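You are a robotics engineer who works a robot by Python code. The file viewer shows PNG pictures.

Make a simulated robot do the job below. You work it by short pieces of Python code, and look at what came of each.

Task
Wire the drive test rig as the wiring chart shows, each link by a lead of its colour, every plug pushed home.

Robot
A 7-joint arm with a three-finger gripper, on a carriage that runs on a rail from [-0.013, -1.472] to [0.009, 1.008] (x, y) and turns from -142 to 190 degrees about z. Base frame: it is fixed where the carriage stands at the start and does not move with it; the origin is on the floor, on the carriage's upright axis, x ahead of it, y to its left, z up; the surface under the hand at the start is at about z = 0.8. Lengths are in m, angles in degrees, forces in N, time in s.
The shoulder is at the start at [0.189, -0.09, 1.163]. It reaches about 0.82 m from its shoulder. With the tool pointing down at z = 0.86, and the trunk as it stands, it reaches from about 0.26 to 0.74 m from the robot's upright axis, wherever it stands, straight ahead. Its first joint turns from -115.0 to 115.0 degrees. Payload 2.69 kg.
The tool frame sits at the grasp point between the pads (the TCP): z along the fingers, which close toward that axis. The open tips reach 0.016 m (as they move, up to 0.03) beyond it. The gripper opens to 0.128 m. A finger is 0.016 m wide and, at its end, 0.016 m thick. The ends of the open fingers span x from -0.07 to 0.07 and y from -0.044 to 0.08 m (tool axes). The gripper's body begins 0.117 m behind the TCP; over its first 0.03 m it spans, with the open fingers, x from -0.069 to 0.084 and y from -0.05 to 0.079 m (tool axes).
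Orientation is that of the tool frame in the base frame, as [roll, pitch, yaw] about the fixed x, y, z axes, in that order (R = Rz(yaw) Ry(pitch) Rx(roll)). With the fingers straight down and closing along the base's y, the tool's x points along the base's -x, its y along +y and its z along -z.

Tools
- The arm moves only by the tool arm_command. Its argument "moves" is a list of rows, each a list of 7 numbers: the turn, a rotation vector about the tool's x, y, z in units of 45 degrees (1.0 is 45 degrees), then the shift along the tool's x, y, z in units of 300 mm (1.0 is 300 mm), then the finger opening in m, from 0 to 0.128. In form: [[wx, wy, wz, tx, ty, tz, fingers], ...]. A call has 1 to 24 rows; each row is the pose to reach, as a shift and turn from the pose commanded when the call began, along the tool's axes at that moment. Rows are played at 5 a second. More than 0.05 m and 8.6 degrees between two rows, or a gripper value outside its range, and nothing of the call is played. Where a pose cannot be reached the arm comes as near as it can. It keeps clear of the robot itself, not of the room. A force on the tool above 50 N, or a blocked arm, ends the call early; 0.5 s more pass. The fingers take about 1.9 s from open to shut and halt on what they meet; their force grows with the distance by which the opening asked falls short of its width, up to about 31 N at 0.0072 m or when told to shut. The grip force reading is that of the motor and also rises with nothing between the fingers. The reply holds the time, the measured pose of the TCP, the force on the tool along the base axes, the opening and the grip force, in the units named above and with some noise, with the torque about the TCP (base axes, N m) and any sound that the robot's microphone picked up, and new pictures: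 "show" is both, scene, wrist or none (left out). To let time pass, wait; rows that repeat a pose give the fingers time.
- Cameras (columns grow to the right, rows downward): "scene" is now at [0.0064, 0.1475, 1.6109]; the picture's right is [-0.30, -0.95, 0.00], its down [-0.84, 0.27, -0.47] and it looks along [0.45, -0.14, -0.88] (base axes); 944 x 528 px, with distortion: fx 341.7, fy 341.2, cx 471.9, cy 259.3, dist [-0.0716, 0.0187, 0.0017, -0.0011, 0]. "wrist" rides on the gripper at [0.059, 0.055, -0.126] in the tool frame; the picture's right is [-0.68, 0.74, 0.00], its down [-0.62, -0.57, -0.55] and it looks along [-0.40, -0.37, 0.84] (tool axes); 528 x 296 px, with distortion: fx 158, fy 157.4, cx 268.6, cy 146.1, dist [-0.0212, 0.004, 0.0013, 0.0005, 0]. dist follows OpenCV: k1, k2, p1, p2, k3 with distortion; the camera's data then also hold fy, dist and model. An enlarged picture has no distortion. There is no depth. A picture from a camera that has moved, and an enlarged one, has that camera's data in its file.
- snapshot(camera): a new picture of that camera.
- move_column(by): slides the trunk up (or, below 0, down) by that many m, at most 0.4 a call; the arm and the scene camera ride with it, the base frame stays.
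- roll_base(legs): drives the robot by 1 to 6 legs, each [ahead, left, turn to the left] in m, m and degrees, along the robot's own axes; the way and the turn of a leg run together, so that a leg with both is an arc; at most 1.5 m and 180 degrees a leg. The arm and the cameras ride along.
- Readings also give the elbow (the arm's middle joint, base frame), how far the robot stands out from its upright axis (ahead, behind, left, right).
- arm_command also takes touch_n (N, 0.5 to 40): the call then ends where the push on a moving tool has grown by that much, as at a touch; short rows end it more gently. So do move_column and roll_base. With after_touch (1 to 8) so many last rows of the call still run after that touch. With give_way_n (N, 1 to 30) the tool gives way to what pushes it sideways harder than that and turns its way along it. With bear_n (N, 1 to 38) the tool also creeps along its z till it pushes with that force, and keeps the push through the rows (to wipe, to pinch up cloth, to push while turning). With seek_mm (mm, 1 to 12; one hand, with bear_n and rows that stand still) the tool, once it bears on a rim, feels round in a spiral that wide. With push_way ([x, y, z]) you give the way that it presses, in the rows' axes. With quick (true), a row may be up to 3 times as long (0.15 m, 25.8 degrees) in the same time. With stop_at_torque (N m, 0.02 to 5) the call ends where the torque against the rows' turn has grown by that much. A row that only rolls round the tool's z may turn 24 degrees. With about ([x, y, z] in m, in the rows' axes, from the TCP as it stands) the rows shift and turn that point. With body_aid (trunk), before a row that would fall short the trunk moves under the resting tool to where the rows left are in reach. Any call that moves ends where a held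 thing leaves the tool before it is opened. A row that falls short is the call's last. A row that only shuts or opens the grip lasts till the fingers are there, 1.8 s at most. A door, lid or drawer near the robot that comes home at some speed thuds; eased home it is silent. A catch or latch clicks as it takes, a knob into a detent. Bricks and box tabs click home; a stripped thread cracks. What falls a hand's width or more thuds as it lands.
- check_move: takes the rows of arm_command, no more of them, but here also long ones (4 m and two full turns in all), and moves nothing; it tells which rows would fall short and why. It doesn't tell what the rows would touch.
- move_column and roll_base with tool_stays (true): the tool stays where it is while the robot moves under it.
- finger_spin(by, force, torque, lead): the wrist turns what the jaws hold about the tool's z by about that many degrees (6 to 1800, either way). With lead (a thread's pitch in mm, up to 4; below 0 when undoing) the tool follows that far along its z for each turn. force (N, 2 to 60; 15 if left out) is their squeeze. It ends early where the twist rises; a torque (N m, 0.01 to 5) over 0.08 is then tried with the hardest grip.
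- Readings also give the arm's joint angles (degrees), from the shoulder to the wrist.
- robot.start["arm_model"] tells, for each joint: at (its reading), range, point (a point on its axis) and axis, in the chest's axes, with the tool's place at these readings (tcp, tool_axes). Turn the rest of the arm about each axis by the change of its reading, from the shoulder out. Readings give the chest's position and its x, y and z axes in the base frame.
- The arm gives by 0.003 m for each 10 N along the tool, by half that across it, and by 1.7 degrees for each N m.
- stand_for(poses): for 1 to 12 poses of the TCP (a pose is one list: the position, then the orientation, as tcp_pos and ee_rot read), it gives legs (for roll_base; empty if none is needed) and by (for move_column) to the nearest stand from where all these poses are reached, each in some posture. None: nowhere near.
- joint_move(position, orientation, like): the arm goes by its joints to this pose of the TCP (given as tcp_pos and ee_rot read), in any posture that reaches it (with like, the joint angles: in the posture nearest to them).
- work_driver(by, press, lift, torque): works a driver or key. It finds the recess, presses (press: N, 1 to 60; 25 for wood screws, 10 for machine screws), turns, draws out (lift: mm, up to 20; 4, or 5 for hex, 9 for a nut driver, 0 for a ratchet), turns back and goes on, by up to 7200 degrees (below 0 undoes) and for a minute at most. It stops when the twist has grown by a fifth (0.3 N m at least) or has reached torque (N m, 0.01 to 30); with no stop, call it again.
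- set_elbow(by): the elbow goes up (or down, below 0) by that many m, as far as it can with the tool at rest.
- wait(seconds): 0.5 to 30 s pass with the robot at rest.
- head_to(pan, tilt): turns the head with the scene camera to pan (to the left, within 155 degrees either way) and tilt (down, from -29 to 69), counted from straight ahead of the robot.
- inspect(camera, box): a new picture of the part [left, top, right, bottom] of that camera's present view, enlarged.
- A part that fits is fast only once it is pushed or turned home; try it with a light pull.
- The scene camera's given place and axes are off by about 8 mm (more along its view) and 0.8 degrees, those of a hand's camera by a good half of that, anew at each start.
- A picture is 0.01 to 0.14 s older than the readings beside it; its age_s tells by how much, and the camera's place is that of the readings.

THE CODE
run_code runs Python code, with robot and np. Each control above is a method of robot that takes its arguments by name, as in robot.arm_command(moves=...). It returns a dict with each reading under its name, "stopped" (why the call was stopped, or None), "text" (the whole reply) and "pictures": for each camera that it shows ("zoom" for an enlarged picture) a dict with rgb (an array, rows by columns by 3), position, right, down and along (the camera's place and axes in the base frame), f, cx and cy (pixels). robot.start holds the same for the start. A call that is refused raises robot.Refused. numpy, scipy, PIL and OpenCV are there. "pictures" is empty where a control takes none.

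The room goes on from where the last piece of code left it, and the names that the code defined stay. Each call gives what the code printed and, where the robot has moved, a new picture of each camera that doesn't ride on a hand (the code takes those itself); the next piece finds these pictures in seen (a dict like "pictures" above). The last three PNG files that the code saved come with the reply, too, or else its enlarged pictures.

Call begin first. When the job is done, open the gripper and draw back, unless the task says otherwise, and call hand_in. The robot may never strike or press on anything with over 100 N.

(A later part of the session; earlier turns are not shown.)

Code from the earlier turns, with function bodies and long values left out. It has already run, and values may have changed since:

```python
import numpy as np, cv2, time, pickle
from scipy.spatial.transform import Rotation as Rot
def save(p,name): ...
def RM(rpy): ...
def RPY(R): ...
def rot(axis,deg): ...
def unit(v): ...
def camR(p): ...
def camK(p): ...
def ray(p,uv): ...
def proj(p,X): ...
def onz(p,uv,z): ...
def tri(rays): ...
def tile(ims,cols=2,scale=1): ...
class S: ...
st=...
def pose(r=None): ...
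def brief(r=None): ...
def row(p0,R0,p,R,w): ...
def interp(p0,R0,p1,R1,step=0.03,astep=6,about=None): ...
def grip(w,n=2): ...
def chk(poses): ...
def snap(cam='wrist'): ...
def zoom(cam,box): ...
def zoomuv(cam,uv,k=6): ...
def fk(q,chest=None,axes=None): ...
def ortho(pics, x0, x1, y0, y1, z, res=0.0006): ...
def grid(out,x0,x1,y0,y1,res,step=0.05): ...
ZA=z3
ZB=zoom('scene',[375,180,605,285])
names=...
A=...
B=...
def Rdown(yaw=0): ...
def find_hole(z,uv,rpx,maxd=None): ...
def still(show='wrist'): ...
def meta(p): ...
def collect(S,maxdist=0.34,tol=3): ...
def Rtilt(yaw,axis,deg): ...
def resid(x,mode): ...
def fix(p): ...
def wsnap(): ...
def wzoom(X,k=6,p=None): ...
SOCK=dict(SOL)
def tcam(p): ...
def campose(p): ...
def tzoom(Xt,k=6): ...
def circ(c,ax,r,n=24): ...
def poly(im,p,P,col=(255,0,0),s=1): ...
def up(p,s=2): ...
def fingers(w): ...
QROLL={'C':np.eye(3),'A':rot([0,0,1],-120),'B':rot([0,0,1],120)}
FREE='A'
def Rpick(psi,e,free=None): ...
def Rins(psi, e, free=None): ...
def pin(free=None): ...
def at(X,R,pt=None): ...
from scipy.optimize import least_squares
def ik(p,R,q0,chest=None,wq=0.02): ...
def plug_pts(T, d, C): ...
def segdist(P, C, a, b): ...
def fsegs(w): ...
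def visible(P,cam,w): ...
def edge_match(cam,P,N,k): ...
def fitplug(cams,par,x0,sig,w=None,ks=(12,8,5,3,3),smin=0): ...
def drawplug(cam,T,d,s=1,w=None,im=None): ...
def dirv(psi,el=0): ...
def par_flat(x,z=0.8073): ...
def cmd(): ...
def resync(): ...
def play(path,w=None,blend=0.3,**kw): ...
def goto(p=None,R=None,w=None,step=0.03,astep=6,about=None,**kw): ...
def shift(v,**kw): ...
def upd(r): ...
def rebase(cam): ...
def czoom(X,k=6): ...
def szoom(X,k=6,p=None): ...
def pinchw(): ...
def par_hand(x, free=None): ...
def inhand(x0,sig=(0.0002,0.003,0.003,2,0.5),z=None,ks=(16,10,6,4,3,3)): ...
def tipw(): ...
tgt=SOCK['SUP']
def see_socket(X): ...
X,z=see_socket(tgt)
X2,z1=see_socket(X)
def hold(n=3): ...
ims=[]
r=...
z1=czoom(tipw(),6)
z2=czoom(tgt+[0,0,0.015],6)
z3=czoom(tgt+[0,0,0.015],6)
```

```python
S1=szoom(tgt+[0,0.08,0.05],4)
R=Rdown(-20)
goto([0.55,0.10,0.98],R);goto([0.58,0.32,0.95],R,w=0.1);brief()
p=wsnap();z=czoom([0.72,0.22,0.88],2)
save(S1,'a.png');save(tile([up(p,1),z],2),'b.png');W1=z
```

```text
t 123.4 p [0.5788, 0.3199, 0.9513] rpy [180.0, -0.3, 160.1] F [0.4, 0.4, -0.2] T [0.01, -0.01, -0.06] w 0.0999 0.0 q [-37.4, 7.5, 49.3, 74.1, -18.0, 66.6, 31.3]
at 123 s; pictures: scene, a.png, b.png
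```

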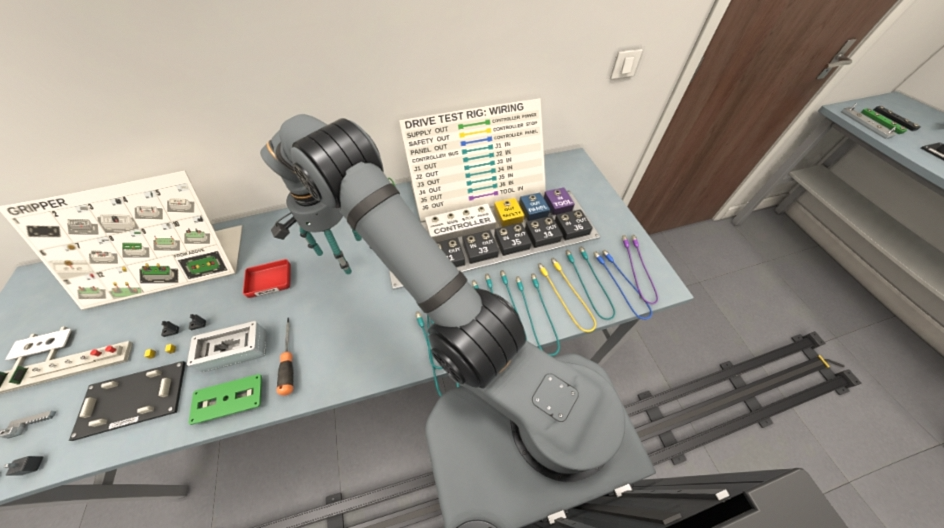

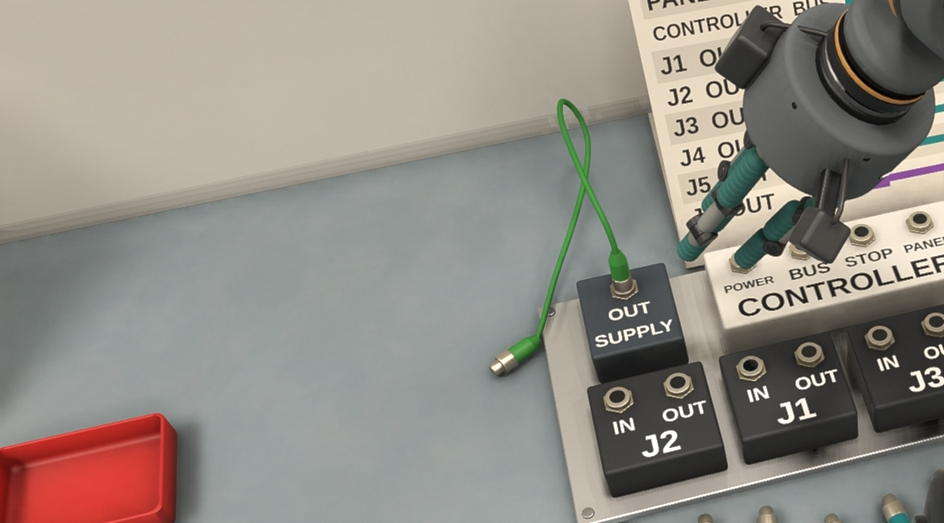

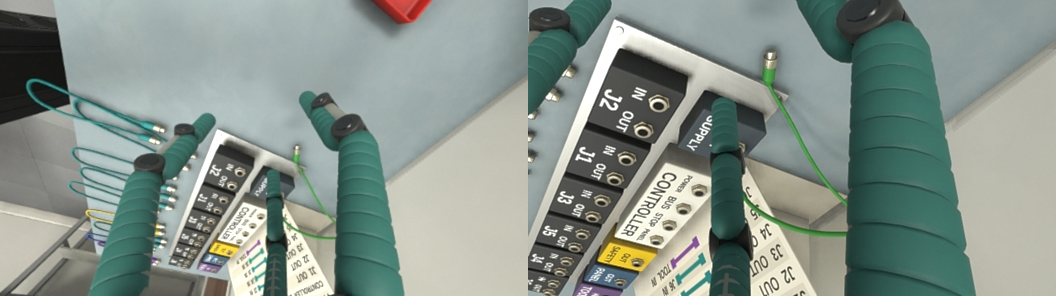

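```python
R=rot([0,1,0],-25)@rot([1,0,0],-20)@Rdown(40)
P=np.array([0.62,0.33,0.97]);print(chk([(P,R)])['text'])
goto(P,R,w=0.02);brief()
p=wsnap();z=czoom([0.74,0.22,0.89],2);W2=z
save(tile([up(p,2),up(z,2)],1),'b.png')
T0,e=tri([ray(S1,(496,370)),ray(W1,(771-528,50))]);T1,e1=tri([ray(S1,(538,340)),ray(W1,(769-528,84))]);print(T0,e,T1,e1,unit(T0-T1))
```

```text
every row is in reach
t 126.2 p [0.622, 0.3308, 0.9703] rpy [-149.2, 7.3, -142.4] F [0.5, 0.3, 0.4] T [0.0, 0.01, 0.01] w 0.0203 0.0 q [-41.4, -3.1, 53.0, 72.1, -56.6, 68.1, 11.4]
[0.6937 0.2566 0.7837] [0.0036037323509774664, 0.003603732350977713] [0.7131 0.219  0.7885] [0.0007841898952696741, 0.000784189895269602] [-0.4569  0.8822 -0.1139]
at 126 s; pictures: scene, b.png
```

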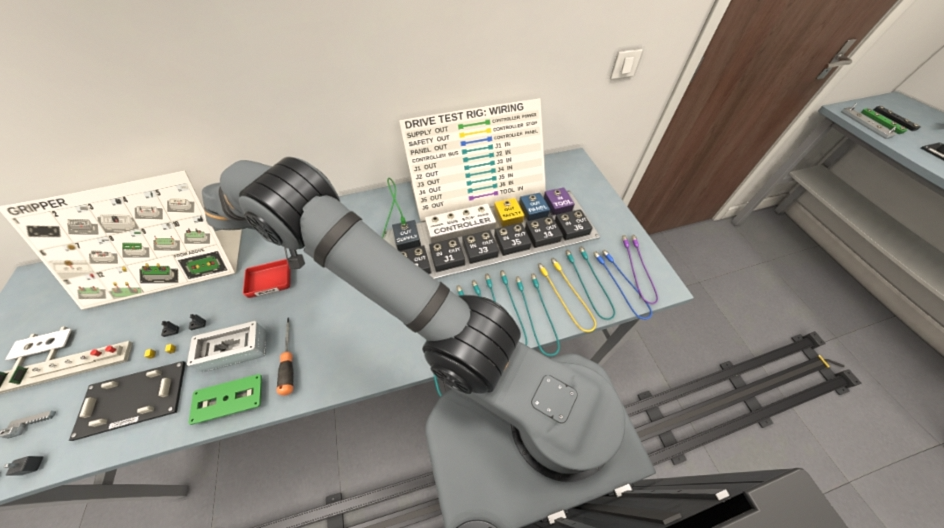

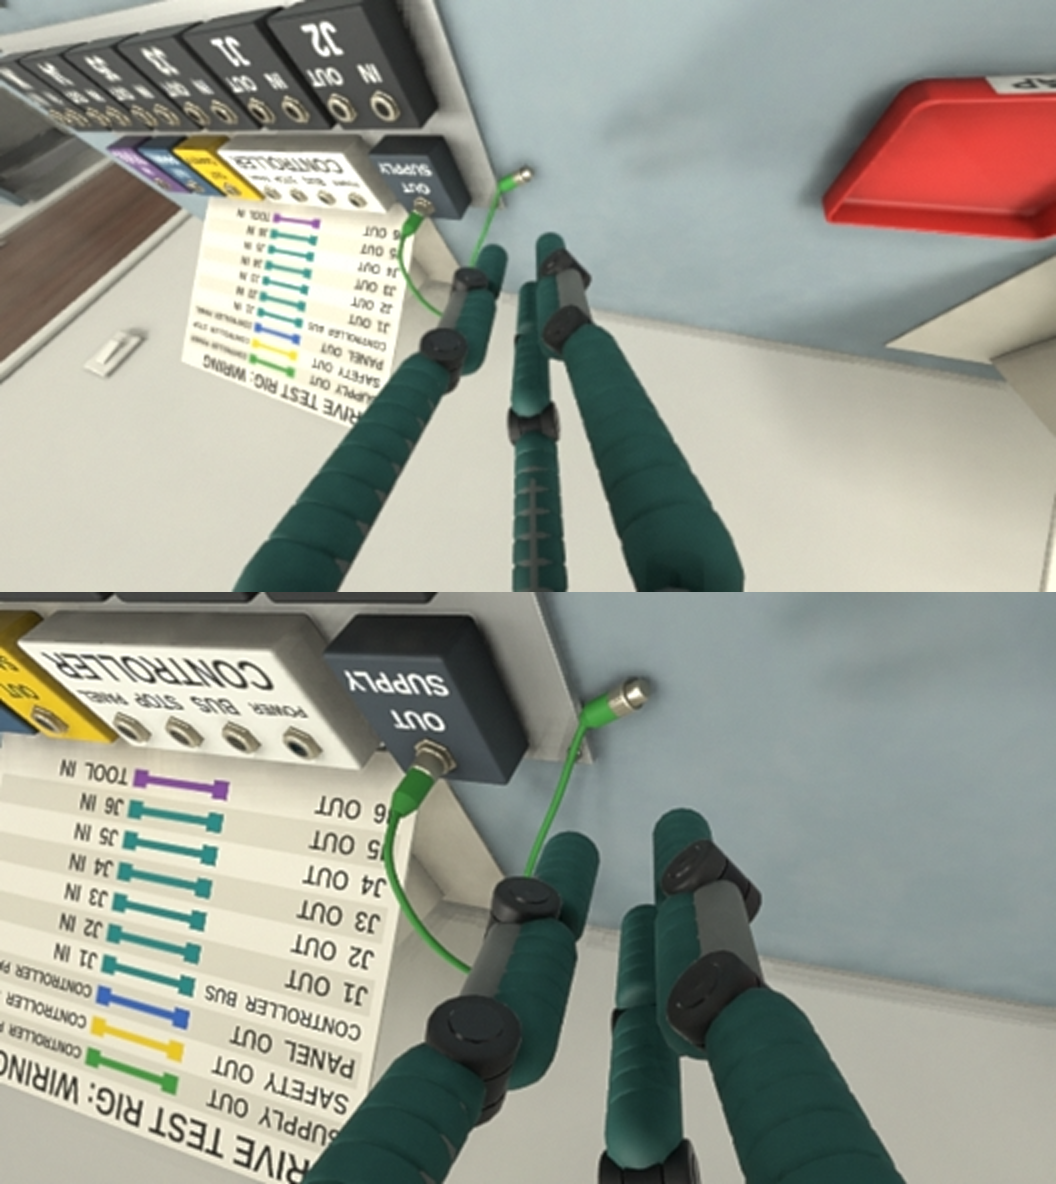

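```python
def sfix(p,x=None):
    x=SX if x is None else x
    q=dict(p);R=camR(p);q['position']=np.array(p['position'])+R@x[:3];R=R@Rot.from_rotvec(x[3:]).as_matrix()
    q['right'],q['down'],q['along']=R[:,0],R[:,1],R[:,2];return q
XS=np.array([SOCK[n] for n in names])
def f(x): return np.r_[(proj(sfix(ZA,x),XS)-np.array(A)).ravel(),(proj(sfix(ZB,x),XS)-np.array(B)).ravel(),x[:3]/0.008*2,x[3:]/0.014*2]
s=least_squares(f,np.zeros(6));SX=s.x;print(SX[:3],np.degrees(SX[3:]),np.sqrt(np.mean(s.fun**2)))
S1f=sfix(S1);print(proj(S1f,[SOCK['J2I'],SOCK['J2O'],SOCK['J1I'],SOCK['BUS']]),'seen (619,396),(678,382),(750,367)')
T0,e=tri([ray(S1f,(496,370)),ray(W1,(771-528,50)),ray(W2,(645/2,(686-592)/2))]);T1,e1=tri([ray(S1f,(538,340)),ray(W1,(769-528,84)),ray(W2,(584/2,(720-592)/2))]);print(T0,e,T1,e1,unit(T0-T1))
def par_free(x): return np.array(x[:3]),dirv(x[3],x[4])
def ang(d): return np.degrees(np.arctan2(d[1],d[0])),np.degrees(np.arcsin(d[2]/np.linalg.norm(d)))
z=czoom((T0+T1)/2,6)
x,n,q=fitplug([z],par_free,[*T0,*ang(T0-T1)],[0.003,0.003,0.002,10,10],0.02);print(x,n,q)
print('cable top',tri([ray(S1f,(563,100)),ray(W2,(262,225))]))
save(drawplug(z,*par_free(x),s=2),'a.png')
def szoom(X,k=6,p=None):
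    p=p or snap('scene'); return sfix(zoomuv('scene',proj(sfix(p),X),k))
```

```text
[-0.0031  0.0003 -0.0028] [-0.1215 -0.5134  0.076 ] 0.63405078400891
[[616.188  396.753 ]
 [676.6362 382.6937]
 [749.71   365.3901]
 [800.6885 244.7302]] seen (619,396),(678,382),(750,367)
[0.6825 0.2667 0.8015] [0.0019070795110681632, 0.0009853547760847602, 0.0009508361924850507] [0.7012 0.2303 0.806 ] [0.0004339640258820554, 0.0009948620385408545, 0.0009099656879893305] [-0.4553  0.8837 -0.1085]
[  0.6779   0.2698   0.8073 117.9449  -1.4679] 89 0.9438202247191011
cable top (array([0.8486, 0.1768, 0.9258]), [0.017375799952653335, 0.017375799952653353])
at 126 s; pictures: a.png
```

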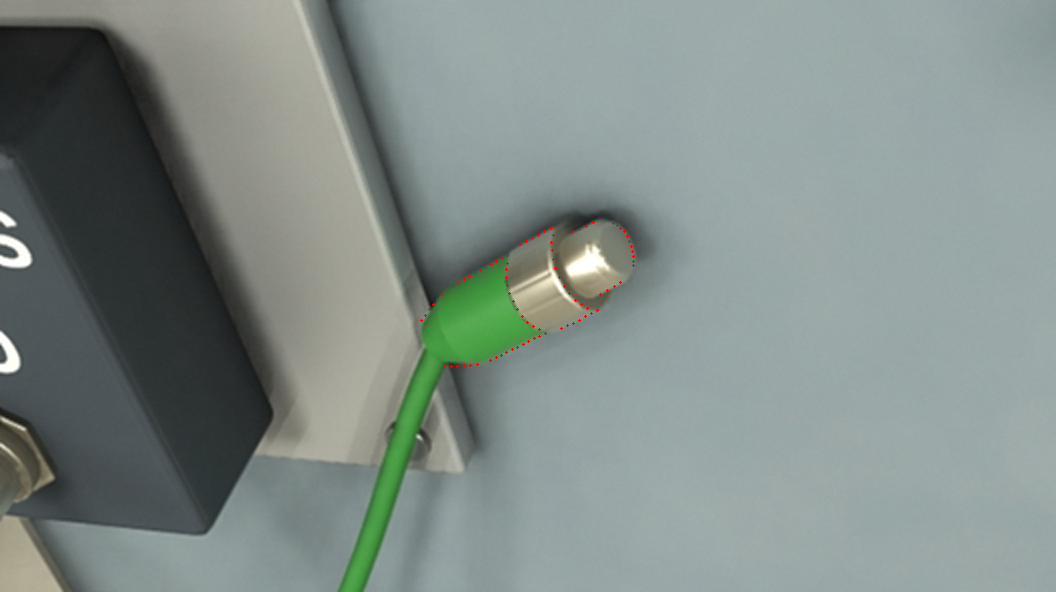

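```python
T,d=par_free(x);psi=x[3];C=T-0.021*d
R=Rdown(psi-120);n=dirv(psi+90)
P=C+0.002*n+[0,0,0.022]
goto([0.64,0.30,0.93],R,w=0.036);goto(P+[0,0,0.04]);brief()
z=czoom(C,5);x,nn,q=fitplug([z],par_flat,[T[0],T[1],psi],[0.004,0.004,8],0.036);print(x,nn,q);i1=drawplug(z,*par_flat(x),w=0.036)
if q>0.7 and nn>20: T,d=par_flat(x);C=T-0.021*d;P=C+0.001*n+[0,0,0.022]
goto(P+[0,0,0.018],step=0.01)
r=shift([0,0,-0.024],step=0.0012,touch_n=2.5,blend=0);brief()
z=czoom(C,5)
save(tile([i1,z],2),'a.png')
```

```text
t 129.6 p [0.6857, 0.2524, 0.8707] rpy [179.7, -0.1, 178.0] F [-1.1, -0.6, 0.7] T [-0.01, 0.0, -0.02] w 0.0359 0.0 q [-24.1, 2.8, 76.6, 34.4, -23.0, 81.6, -0.3]
[  0.6786   0.269  118.4679] 88 0.875
STOPPED: stopped in row 8: the force on the tool changed by as much as was aske
t 132.7 p [0.687, 0.2492, 0.843] rpy [179.7, 0.1, 177.9] F [0.3, -0.3, 0.5] T [0.0, -0.06, 0.02] w 0.0359 0.0 q [-23.7, 2.5, 81.2, 31.3, -22.4, 79.6, 0.4]
at 133 s; pictures: scene, a.png
```

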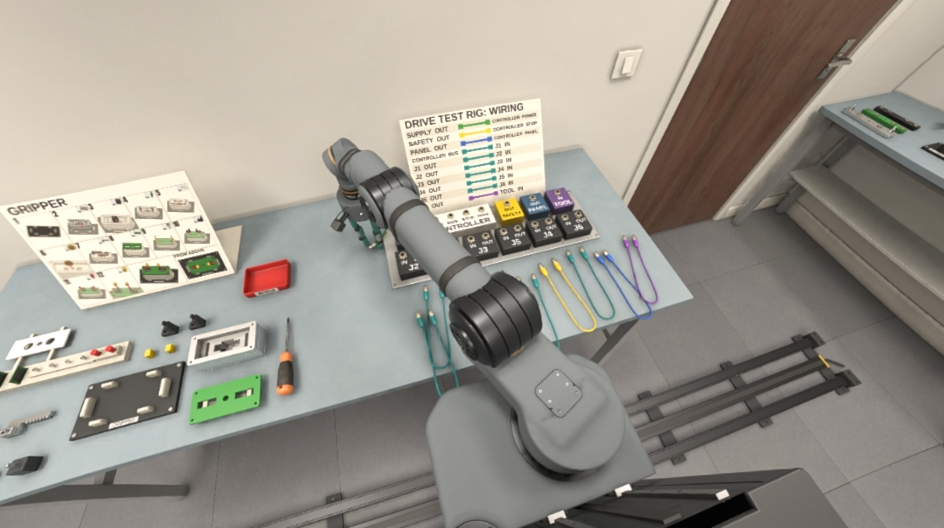

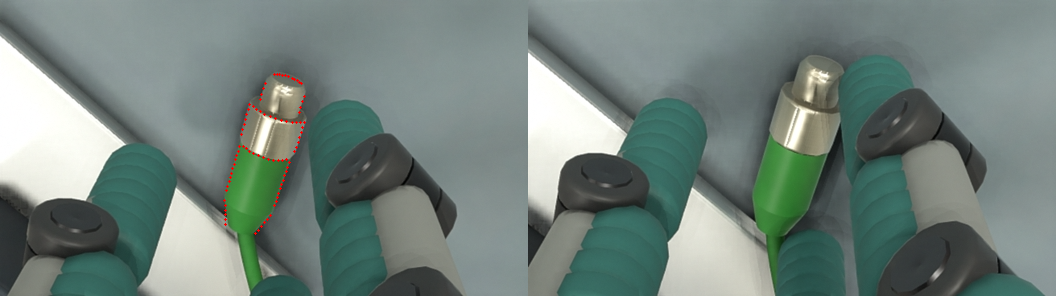

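```python
shift([0,0,0.006],step=0.003);shift(-0.0055*n,step=0.003)
r=shift([0,0,-0.024],step=0.0012,touch_n=2.5,blend=0);brief()
z=czoom(C,5)
save(z,'a.png')
```

```text
STOPPED: stopped in row 18: the force on the tool changed by as much as was ask
t 138.8 p [0.69, 0.2511, 0.8305] rpy [179.7, 0.0, 177.9] F [-0.2, 0.7, -0.1] T [-0.02, 0.03, 0.01] w 0.0359 0.1 q [-25.3, 4.4, 88.2, 18.3, -25.2, 87.2, -2.8]
at 139 s; pictures: scene, a.png
```

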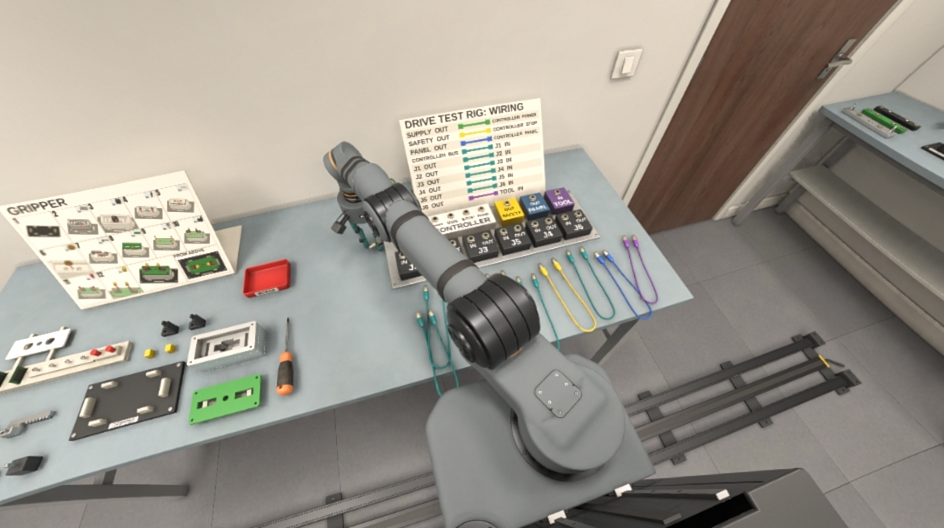

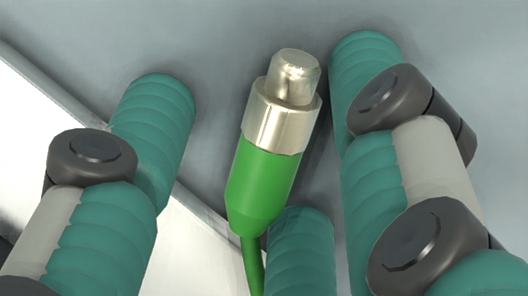

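```python
shift([0,0,0.001]);grip(0.028);grip(0.012,3);brief();z0=czoom(C,5)
shift([0,0,0.008],step=0.004);z1=czoom(C+[0,0,0.008],5)
R=rot([0,0,1],-78)@st.cR
goto([0.66,0.30,0.84],rot([0,0,1],-20)@st.cR,step=0.012,astep=5)
goto([0.62,0.34,0.84],R,step=0.012,astep=5);brief()
z2=czoom(st.cp+[0,0,-0.022],5)
save(tile([z0,z1,z2,snap()],2),'a.png')
```

```text
t 141.7 p [0.6917, 0.252, 0.8304] rpy [179.7, 0.0, 177.9] F [0.01, -0.06, 0.22] T [-0.01, 0.02, 0.01] w 0.0221 28.2 q [-24.8, 3.9, 88.2, 18.1, -25.3, 87.5, -2.9]
t 147.0 p [0.6217, 0.3403, 0.8403] rpy [179.8, 0.2, 99.8] F [0.4, 1.2, 0.0] T [0.0, 0.01, -0.04] w 0.0221 27.9 q [-24.4, -9.5, 73.8, 49.5, -18.3, 66.4, 95.6]
at 147 s; pictures: scene, a.png
```

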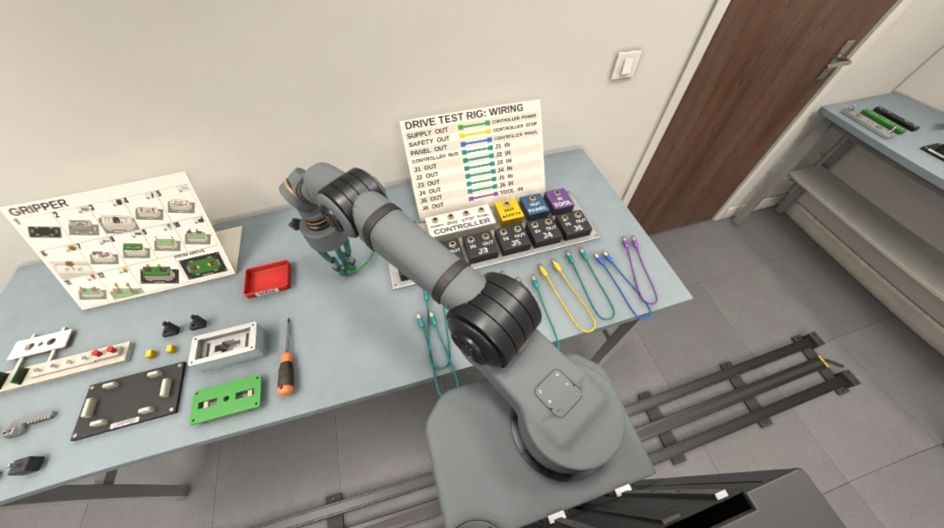

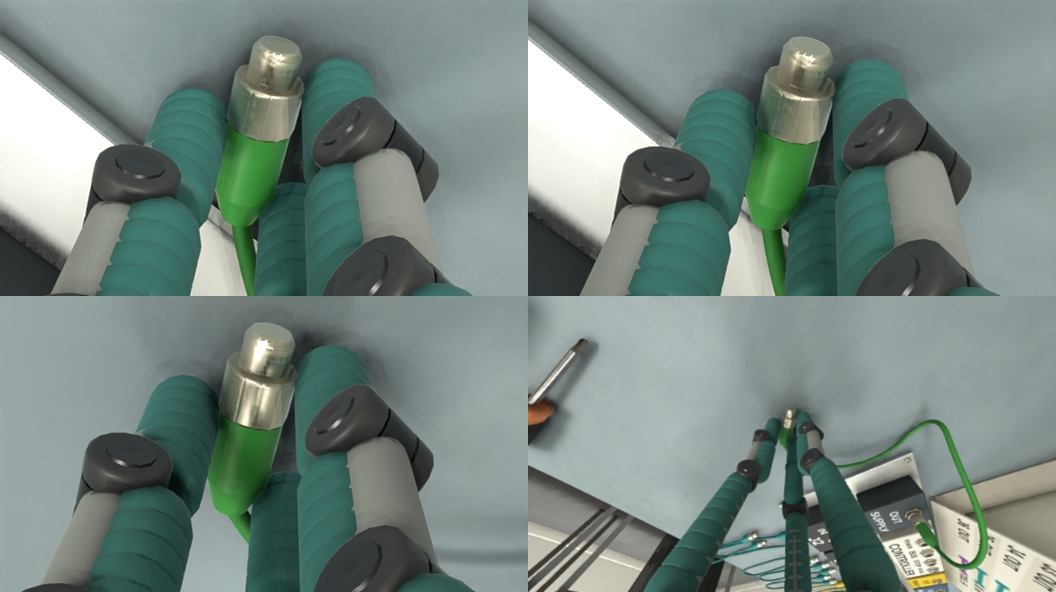

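```python
r=shift([0,0,-0.014],step=0.0012,touch_n=2,blend=0);brief()
grip(0.028);z0=czoom(st.cp+[0,0,-0.022],5)
grip(0.04);z1=czoom(st.cp+[0,0,-0.022],5);C=st.cp+[0,0,-0.022]
shift([0,0,0.05],step=0.01);shift([-0.03,0.03,0.04]);hold(5)
z2=czoom(C,3)
save(tile([z0,z1,z2,snap()],2),'a.png')
```

```text
STOPPED: stopped in row 10: the force on the tool changed by as much as was ask
t 152.2 p [0.6204, 0.3406, 0.8321] rpy [179.8, 0.2, 99.9] F [0.6, -0.9, 0.9] T [0.0, 0.0, 0.04] w 0.0221 28.3 q [-24.4, -9.3, 75.2, 48.7, -18.1, 65.7, 95.6]
at 157 s; pictures: scene, a.png
```

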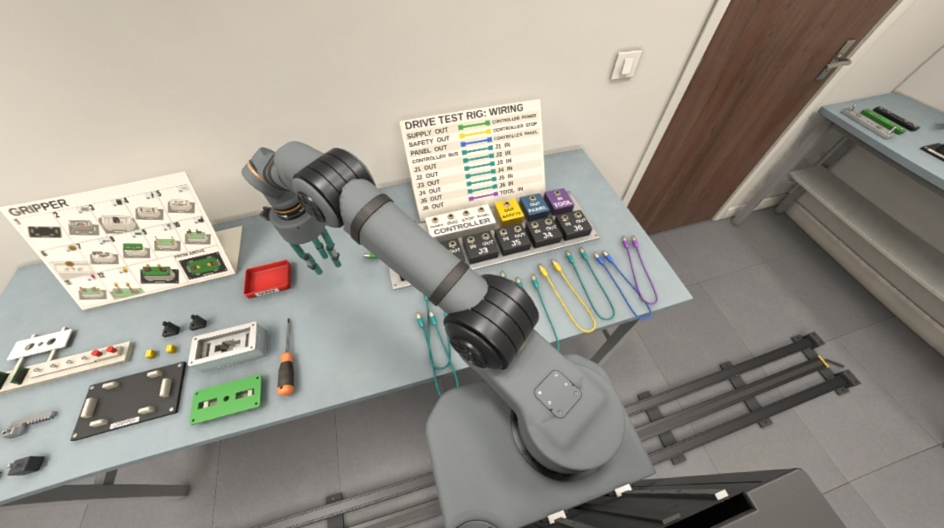

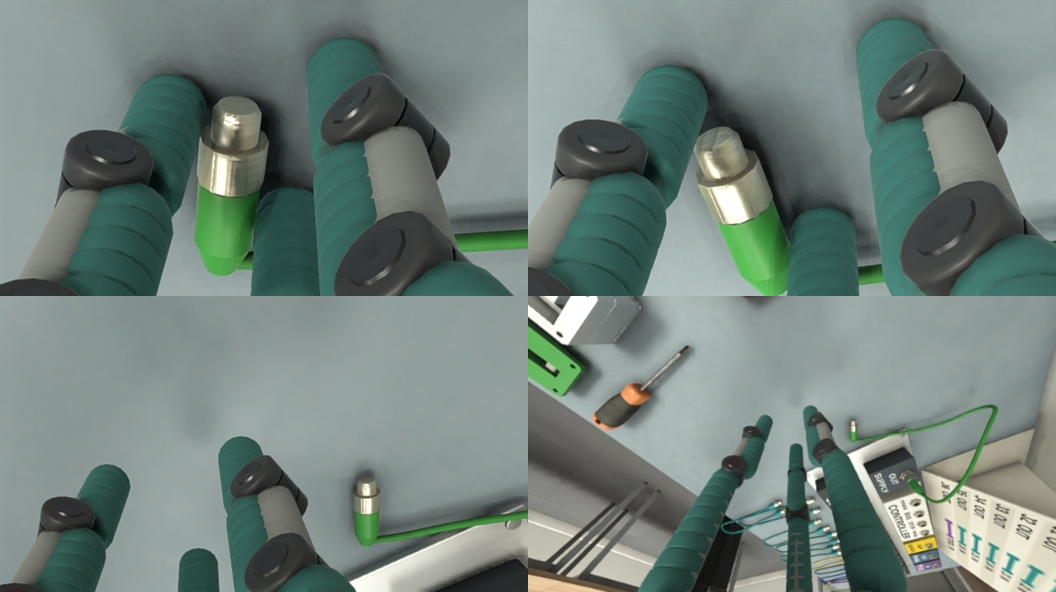

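```python
T=onz(z2,(368,478-296),0.8073);Bk=onz(z2,(365,543-296),0.8073);print(T,Bk,ang(T-Bk))
z=czoom((T+Bk)/2,6);x,nn,q=fitplug([z],par_flat,[T[0],T[1],ang(T-Bk)[0]],[0.004,0.004,8],0.04);print(x,nn,q)
o=ortho([wsnap(),czoom([0.6,0.2,0.83],2)],0.5,0.76,0.05,0.35,0.84,0.0006)
save(tile([drawplug(z,*par_flat(x)),grid(o,0.5,0.76,0.05,0.35,0.0006)],2),'a.png')
print('J2 corner',tri([ray(sfix(ZA),(45,280)),ray(sfix(ZB),(97,444))]),'sup corner',tri([ray(sfix(ZA),(135,98)),ray(sfix(ZB),(75,239))]),'plate',tri([ray(sfix(ZA),(29,313)),ray(sfix(ZB),(87,487))]))
```

```text
[0.6612 0.2906 0.8073] [0.6434 0.2499 0.8073] (np.float64(66.32091049316749), np.float64(0.0))
[ 0.66    0.2904 68.7092] 88 0.9204545454545454
J2 corner (array([0.546 , 0.2051, 0.8335]), [0.0005008521111616154, 0.0005008521111617701]) sup corner (array([0.7156, 0.1891, 0.8479]), [0.001480572240415395, 0.001480572240415326]) plate (array([0.5306, 0.2192, 0.8102]), [0.00028108591237308565, 0.0002810859123726944])
at 157 s; pictures: a.png
```

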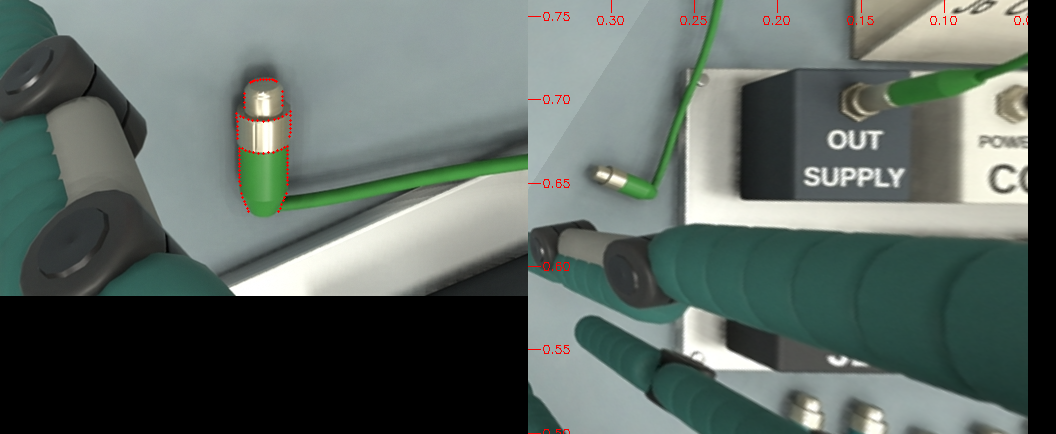

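```python
lib11=r'''
def hand_spheres(w):
    S=[]
    for i,(a,b,r) in enumerate(fsegs(w)):
        if i%4==0: a=a-np.array([0,0,0.006])
        for t in np.linspace(0,1,8 if np.linalg.norm(b-a)>0.02 else 2): S.append((*(a+(b-a)*t),r,0))
    for z in (-0.125,-0.15,-0.18):
        for t in np.arange(0,360,30): S.append((0.041*np.cos(np.radians(t)),0.041*np.sin(np.radians(t)),z,0.011,1))
    S+=[(0.061,0.057,-0.138,0.024,2),(0.045,0.042,-0.165,0.015,2)]
    for z in (-0.14,-0.165): S.append((-0.05,0.029,z,0.024,3))
    for z in (-0.21,-0.25): S.append((0,0,z,0.05,4))
    S.append((0,0,-0.28,0.10,5))
    return np.array(S)
def boxd(P,lo,hi):
    q=np.maximum(np.array(lo)-P,P-np.array(hi));return np.linalg.norm(np.maximum(q,0),axis=1)+np.minimum(q.max(1),0)
PLUGGED=globals().get('PLUGGED',set())
def clear(p,R,w,skip=()):
    S=hand_spheres(w);P=S[:,:3]@R.T+p;r=S[:,3];out={}
    out['table']=boxd(P,[0.26,-0.56,0.7],[0.95,1.3,0.8])-r
    out['plate']=boxd(P,[0.52,-0.405,0.8],[0.735,0.23,0.806])-r
    out['front']=boxd(P,[0.541,-0.378,0.8],[0.618,0.205,0.843])-r
    out['back']=boxd(P,[0.635,-0.37,0.8],[0.72,0.192,0.843])-r
    u=unit([0.145,0,0.27]);nn=np.array([-u[2],0,u[0]]);Q=P-[0.735,0,0.8]
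    out['chart']=boxd(np.stack([Q@u,Q[:,1],Q@nn],1),[0,-0.33,-0.1],[0.31,0.11,0])-r
    for n in PLUGGED:
        if n in skip: continue
        X=SOCK[n];zc=np.clip(P[:,2],0.848,0.885);out[n]=np.linalg.norm(P-np.stack([0*zc+X[0],0*zc+X[1],zc],1),axis=1)-r-0.0073
    return {k:(round(float(v.min())*1000),int(S[v.argmin(),4])) for k,v in out.items() if v.min()<0.02}
'''
open('lib11.py','w').write(lib11); exec(lib11); PLUGGED.add('SUP')
T,d=par_flat(x);psi=x[2]
for e in (32,38,45,52):
    R=Rpick(psi,e);P=at(T-0.028*d+[0,0,0.0045],R);print(e,clear(P,R,0.03),chk([(P+[0,0,0.08],R),(P,R)])['text'])
```

```text
32 {'table': (3, 0), 'plate': (1, 0), 'front': (-11, 3), 'back': (-4, 0)} every row is in reach
38 {'table': (4, 0), 'plate': (4, 0), 'front': (5, 0), 'back': (3, 0)} every row is in reach
45 {'table': (4, 0), 'plate': (7, 0), 'front': (10, 0), 'back': (8, 0)} every row is in reach
52 {'table': (5, 0), 'plate': (11, 0), 'front': (16, 0), 'back': (14, 0)} every row is in reach
at 157 s; pictures: scene
```

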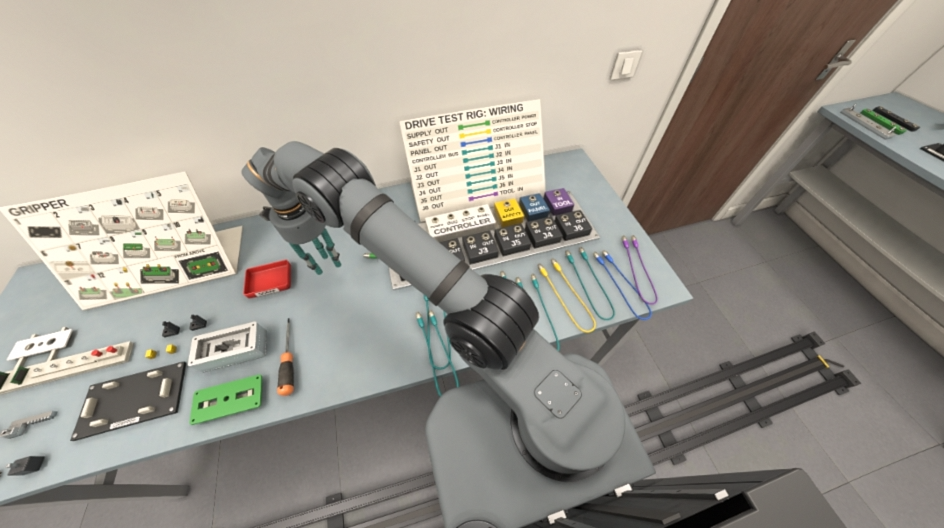

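```python
def hover_fit(T,psi,e,s=0.028,h=0.075,z0=0.8073,w=0.03):
    d=dirv(psi);R=Rpick(psi,e)
    goto(at(T-s*d+[0,0,h],R),R,w=w,about=pin());hold(2)
    z=czoom(T-0.022*d,5);x,n,q=fitplug([z],lambda x:par_flat(x,z0),[T[0],T[1],psi],[0.005,0.005,10],w)
    print('fit',x,n,q);return x,n,q,drawplug(z,*par_flat(x,z0),w=w)
def straddle(T,psi,e,s=0.028,w=0.03):
    d=dirv(psi);R=Rpick(psi,e)
    goto(at(T-s*d+[0,0,0.03],R),R,w=w,step=0.015,about=pin(),blend=0)
    goto(at(T-s*d+[0,0,0.02],R),R,step=0.005,blend=0)
    r=shift([0,0,-0.021],step=0.001,touch_n=2.5,blend=0);print('pinch rel',pinchw()-(T-s*d),r['force'])
    return r
def squeeze():
    grip(0.022)
    r=shift([0,0,-0.006],step=0.0005,touch_n=2.5,blend=0);print('pinch at',pinchw())
    r=grip(0.0,3);print('w',r['gripper_width'],r['gripper_force']);return r
goto([0.60,0.33,0.96])
R=Rpick(psi,48);print(chk([(at(T-0.028*d+[0,0,0.13],R),R),(at(T-0.028*d,R),R)])['text'])
goto(at(T-0.028*d+[0,0,0.13],R),R,w=0.03);brief()
x,nn,q,i1=hover_fit(T,psi,48);brief();save(tile([i1,snap()],2),'a.png')
```

```text
every row is in reach
t 161.3 p [0.6466, 0.257, 0.9579] rpy [-155.9, -35.7, 31.0] F [-0.5, -0.1, -0.7] T [0.01, -0.01, -0.03] w 0.0305 0.0 q [-0.7, -12.2, 44.6, 106.3, 76.6, 39.2, 65.9]
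fit [ 0.6584  0.2918 69.6704] 54 0.9074074074074074
t 162.6 p [0.6485, 0.2581, 0.9023] rpy [-155.8, -35.5, 30.6] F [0.11, -0.44, -0.12] T [0.01, 0.02, 0.02] w 0.0305 0.1 q [-1.0, -11.7, 53.6, 104.6, 87.2, 39.6, 52.9]
at 163 s; pictures: scene, a.png
```

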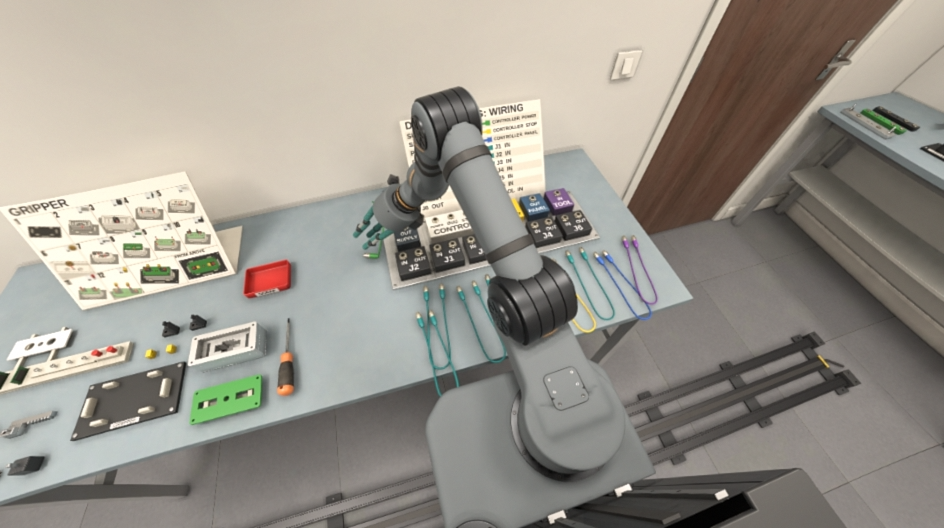

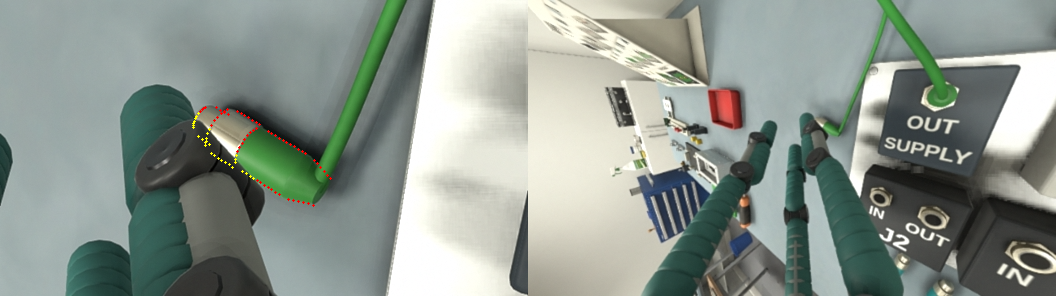

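```python
T,d=par_flat((x+np.array([0.66,0.2904,68.7]))/2);psi=69
straddle(T,psi,48);z0=czoom(T-0.015*d,6);p0_=snap()
ok=abs(pinchw()[2]-0.812)<0.005
if ok:
    squeeze();z1=czoom(T-0.015*d,6)
    save(tile([z0,z1,p0_],2),'a.png')
else: save(tile([z0,p0_],2),'a.png')
brief()
```

```text
STOPPED: stopped in row 19: the force on the tool changed by as much as was ask
pinch rel [ 0.0013 -0.0017  0.0055] [0.1, -0.6, 0.7]
STOPPED: stopped in row 7: the force on the tool changed by as much as was aske
pinch at [0.6501 0.2641 0.8107]
w 0.0179 30.7
t 172.8 p [0.6472, 0.2563, 0.8327] rpy [-155.7, -35.4, 31.2] F [0.07, -0.05, 0.16] T [-0.03, -0.01, 0.03] w 0.0179 30.7 q [-1.8, -10.5, 65.9, 99.2, 95.2, 41.6, 40.9]
at 173 s; pictures: scene, a.png
```

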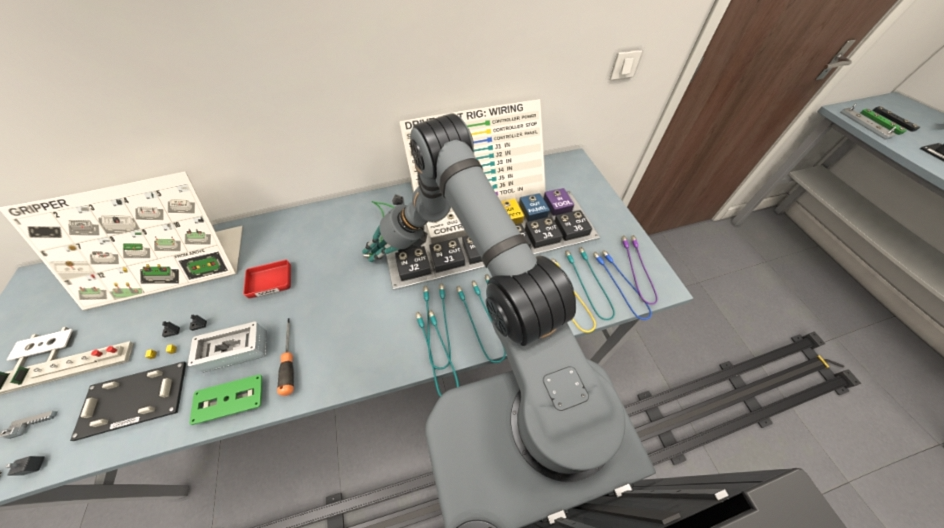

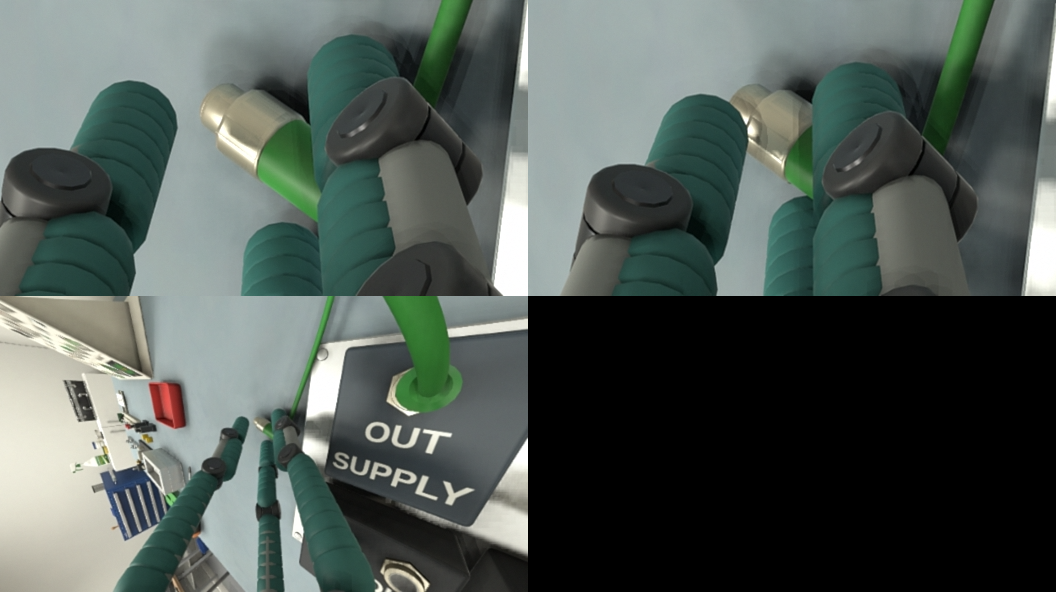

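```python
shift([0,0,0.008],step=0.004)
R=Rpick(60,48);goto(at([0.61,0.31,0.819],R),R,about=pin(),step=0.012);brief()
shift([0,0,-0.012],step=0.001,touch_n=2,blend=0);print(pinchw())
z0=czoom(pinchw()+0.01*dirv(60),6)
grip(0.0195);brief();z1=czoom(pinchw()+0.01*dirv(60),6)
endp=QROLL[FREE]@np.array([0,-0.0086,0.029]);E=st.cp+st.cR@endp
R=Rpick(60,32);print(clear(E+[0,0,0.002]-R@endp,R,0.02))
goto(E+[0,0,0.0025]-R@endp,R,about=endp,astep=2,blend=0);brief()
z2=czoom(pinchw()+0.01*dirv(60),6)
shift([0,0,-0.005],step=0.0005,touch_n=2.5,blend=0);print(pinchw())
grip(0,3);brief();z3=czoom(pinchw()+0.01*dirv(60),6)
save(tile([z0,z1,z2,z3],2),'a.png')
```

```text
t 175.3 p [0.6068, 0.3044, 0.8413] rpy [-156.0, -35.5, 22.2] F [-0.8, 0.2, -0.4] T [0.0, 0.0, -0.03] w 0.0179 30.7 q [-10.1, -11.3, 61.2, 115.1, 126.7, 45.4, 21.7]
STOPPED: stopped in row 10: the force on the tool changed by as much as was ask
[0.6108 0.3102 0.8098]
t 178.5 p [0.6066, 0.3029, 0.8319] rpy [-155.9, -35.4, 22.3] F [-0.1, -0.1, -0.02] T [0.04, -0.01, -0.01] w 0.0194 0.7 q [-10.0, -11.2, 62.8, 114.3, 126.8, 46.1, 20.7]
{'table': (4, 0), 'front': (-7, 3)}
t 180.6 p [0.6017, 0.298, 0.8337] rpy [-141.9, -46.7, 12.8] F [-0.6, 0.9, 3.9] T [-0.48, 0.19, -0.09] w 0.0194 0.5 q [-4.1, -13.5, 73.7, 116.4, 119.5, 76.7, 1.0]
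STOPPED: stopped in row 3: the force on the tool changed by as much as was aske
[0.6092 0.3095 0.8146]
t 183.0 p [0.6046, 0.2949, 0.8353] rpy [-141.0, -47.6, 11.9] F [-0.34, -0.17, 3.79] T [0.09, -0.13, -0.01] w 0.0023 3.0 q [-3.8, -13.4, 74.0, 116.0, 118.7, 77.9, 0.5]
at 183 s; pictures: scene, a.png
```

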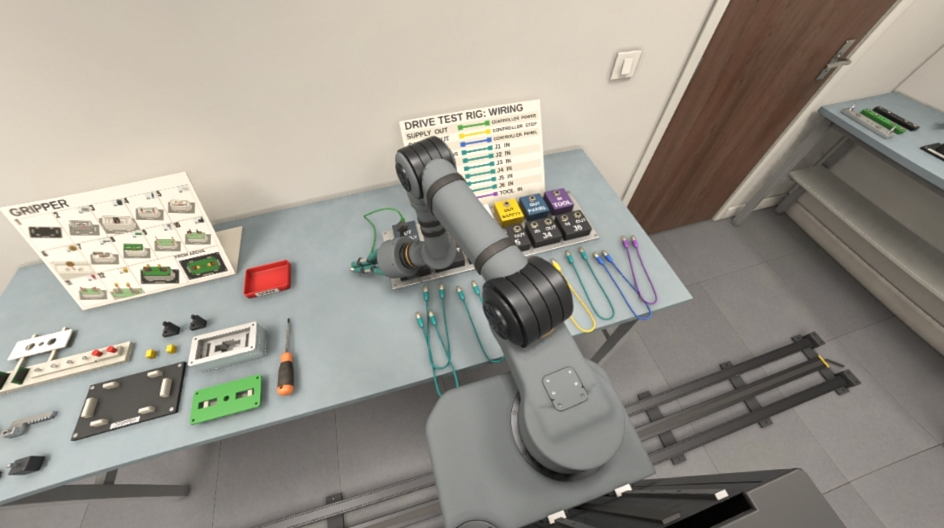

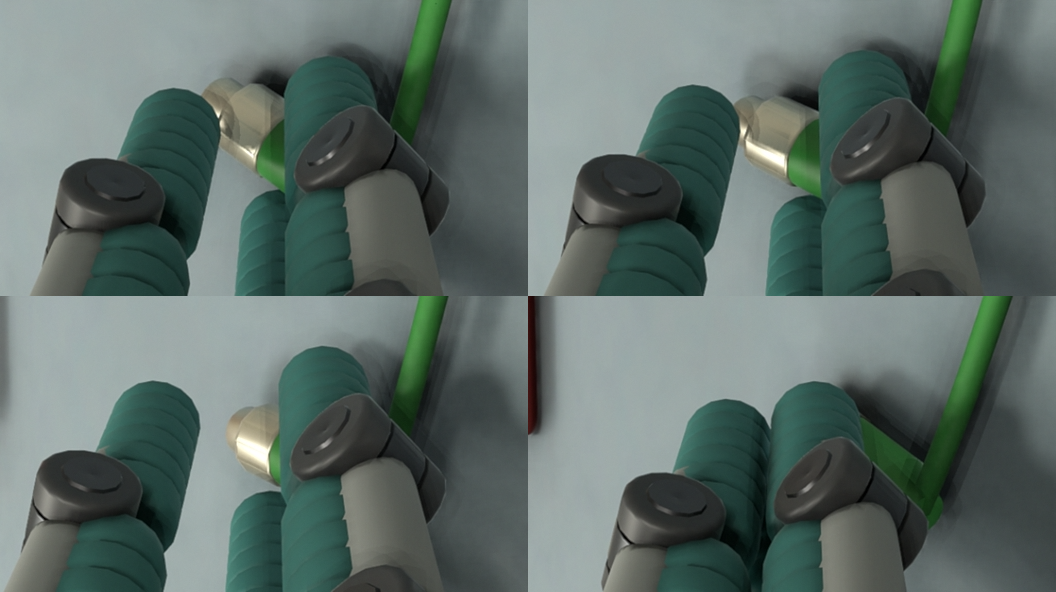

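```python
C=pinchw()
shift([0,0,0.03],step=0.005);R=Rpick(60,45)
goto(at([0.62,0.30,0.89],R),R,w=0.03,about=pin());hold(3);brief()
z=czoom([0.63,0.28,0.807],3)
save(tile([z,snap()],2),'a.png')
```

```text
STOPPED: stopped in row 4: the held thing left the tool; the commanded pose is 
t 185.9 p [0.6166, 0.2903, 0.9104] rpy [-153.4, -37.6, 20.8] F [0.32, 0.27, -0.5] T [0.03, 0.01, -0.03] w 0.0301 0.1 q [-7.7, -10.6, 49.4, 120.5, 118.2, 44.1, 29.6]
at 186 s; pictures: scene, a.png
```

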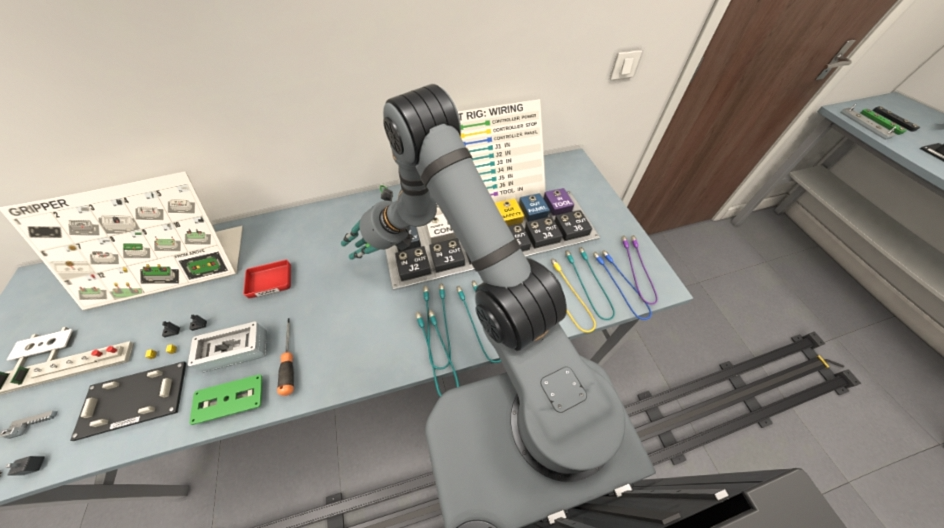

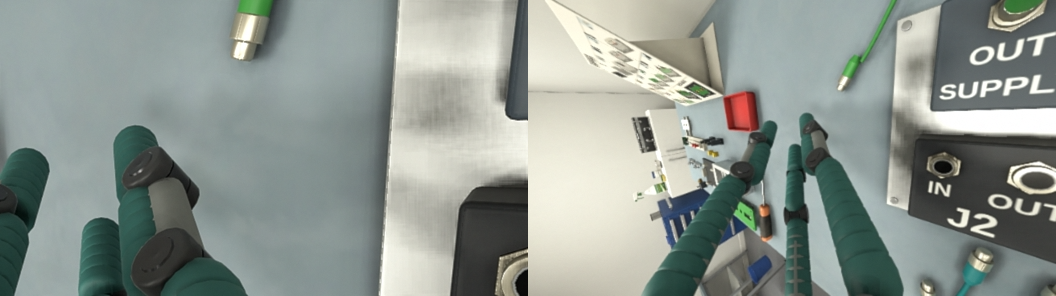

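```python
T=onz(z,(241,58),0.8073);Bk=onz(z,(256,0),0.8073);psi=ang(T-Bk)[0];print(T,psi)
z=czoom(T-0.022*dirv(psi),5);x,nn,q=fitplug([z],par_flat,[T[0],T[1],psi],[0.004,0.004,8],0.03);print(x,nn,q)
T,d=par_flat(x);psi=x[2]
for free in 'ABC':
  for e in (90,82):
    R=Rpick(psi,e,free);cp=QROLL[free]@np.array([0,-0.0086,0.025]);P=at(T-0.018*d,R,cp)
    print(free,e,RPY(R),clear(P,R,0.03),chk([(P+[0,0,0.08],R),(P,R)])['text'][:230])
save(drawplug(z,T,d),'a.png')
```

```text
[0.6712 0.2886 0.8073] 162.27435608638467
[  0.672    0.2863 157.0404] 28 0.6428571428571429
A 90 [180.       0.     127.0404] {'table': (6, 0)} every row is in reach
A 82 [-175.9804   -6.9225  126.7972] {'table': (6, 0)} would fall short: row 1, 2 (row 1: the arm is stretched; short by 0.014 m and 18.0 degrees; no clear posture reaches the last pose from here; it does with the tool turned by [9.0, -12.0, -2.0] degrees about the base axes; with bod
B 90 [180.       0.       7.0404] {'table': (6, 0)} every row is in reach
B 82 [-175.9804    6.9225    7.2836] {'table': (6, 0)} would fall short: row 1, 2 (row 1: the arm is stretched; short by 0.007 m and 6.0 degrees; no clear posture reaches the last pose from here; it does with the tool turned by [12.0, -9.0, -2.0] degrees about the base axes; with body
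C 90 [-180.        0.     -112.9596] {'table': (6, 0)} would fall short: row 1, 2 (row 1: joint 5 at its end (1 is at the shoulder); short by 0.025 m and 52.0 degrees; the last pose is in reach with the trunk moved by -0.05 m; with body_aid the robot looks for a place from which the r
C 82 [ 172.        0.     -112.9596] {'table': (6, 0)} would fall short: row 1, 2 (row 1: joint 5 at its end (1 is at the shoulder); short by 0.037 m and 79.0 degrees; no clear posture reaches the last pose from here; it does with the tool turned by [-6.0, -14.0, 0.0] degrees about th
at 187 s; pictures: scene, a.png
```

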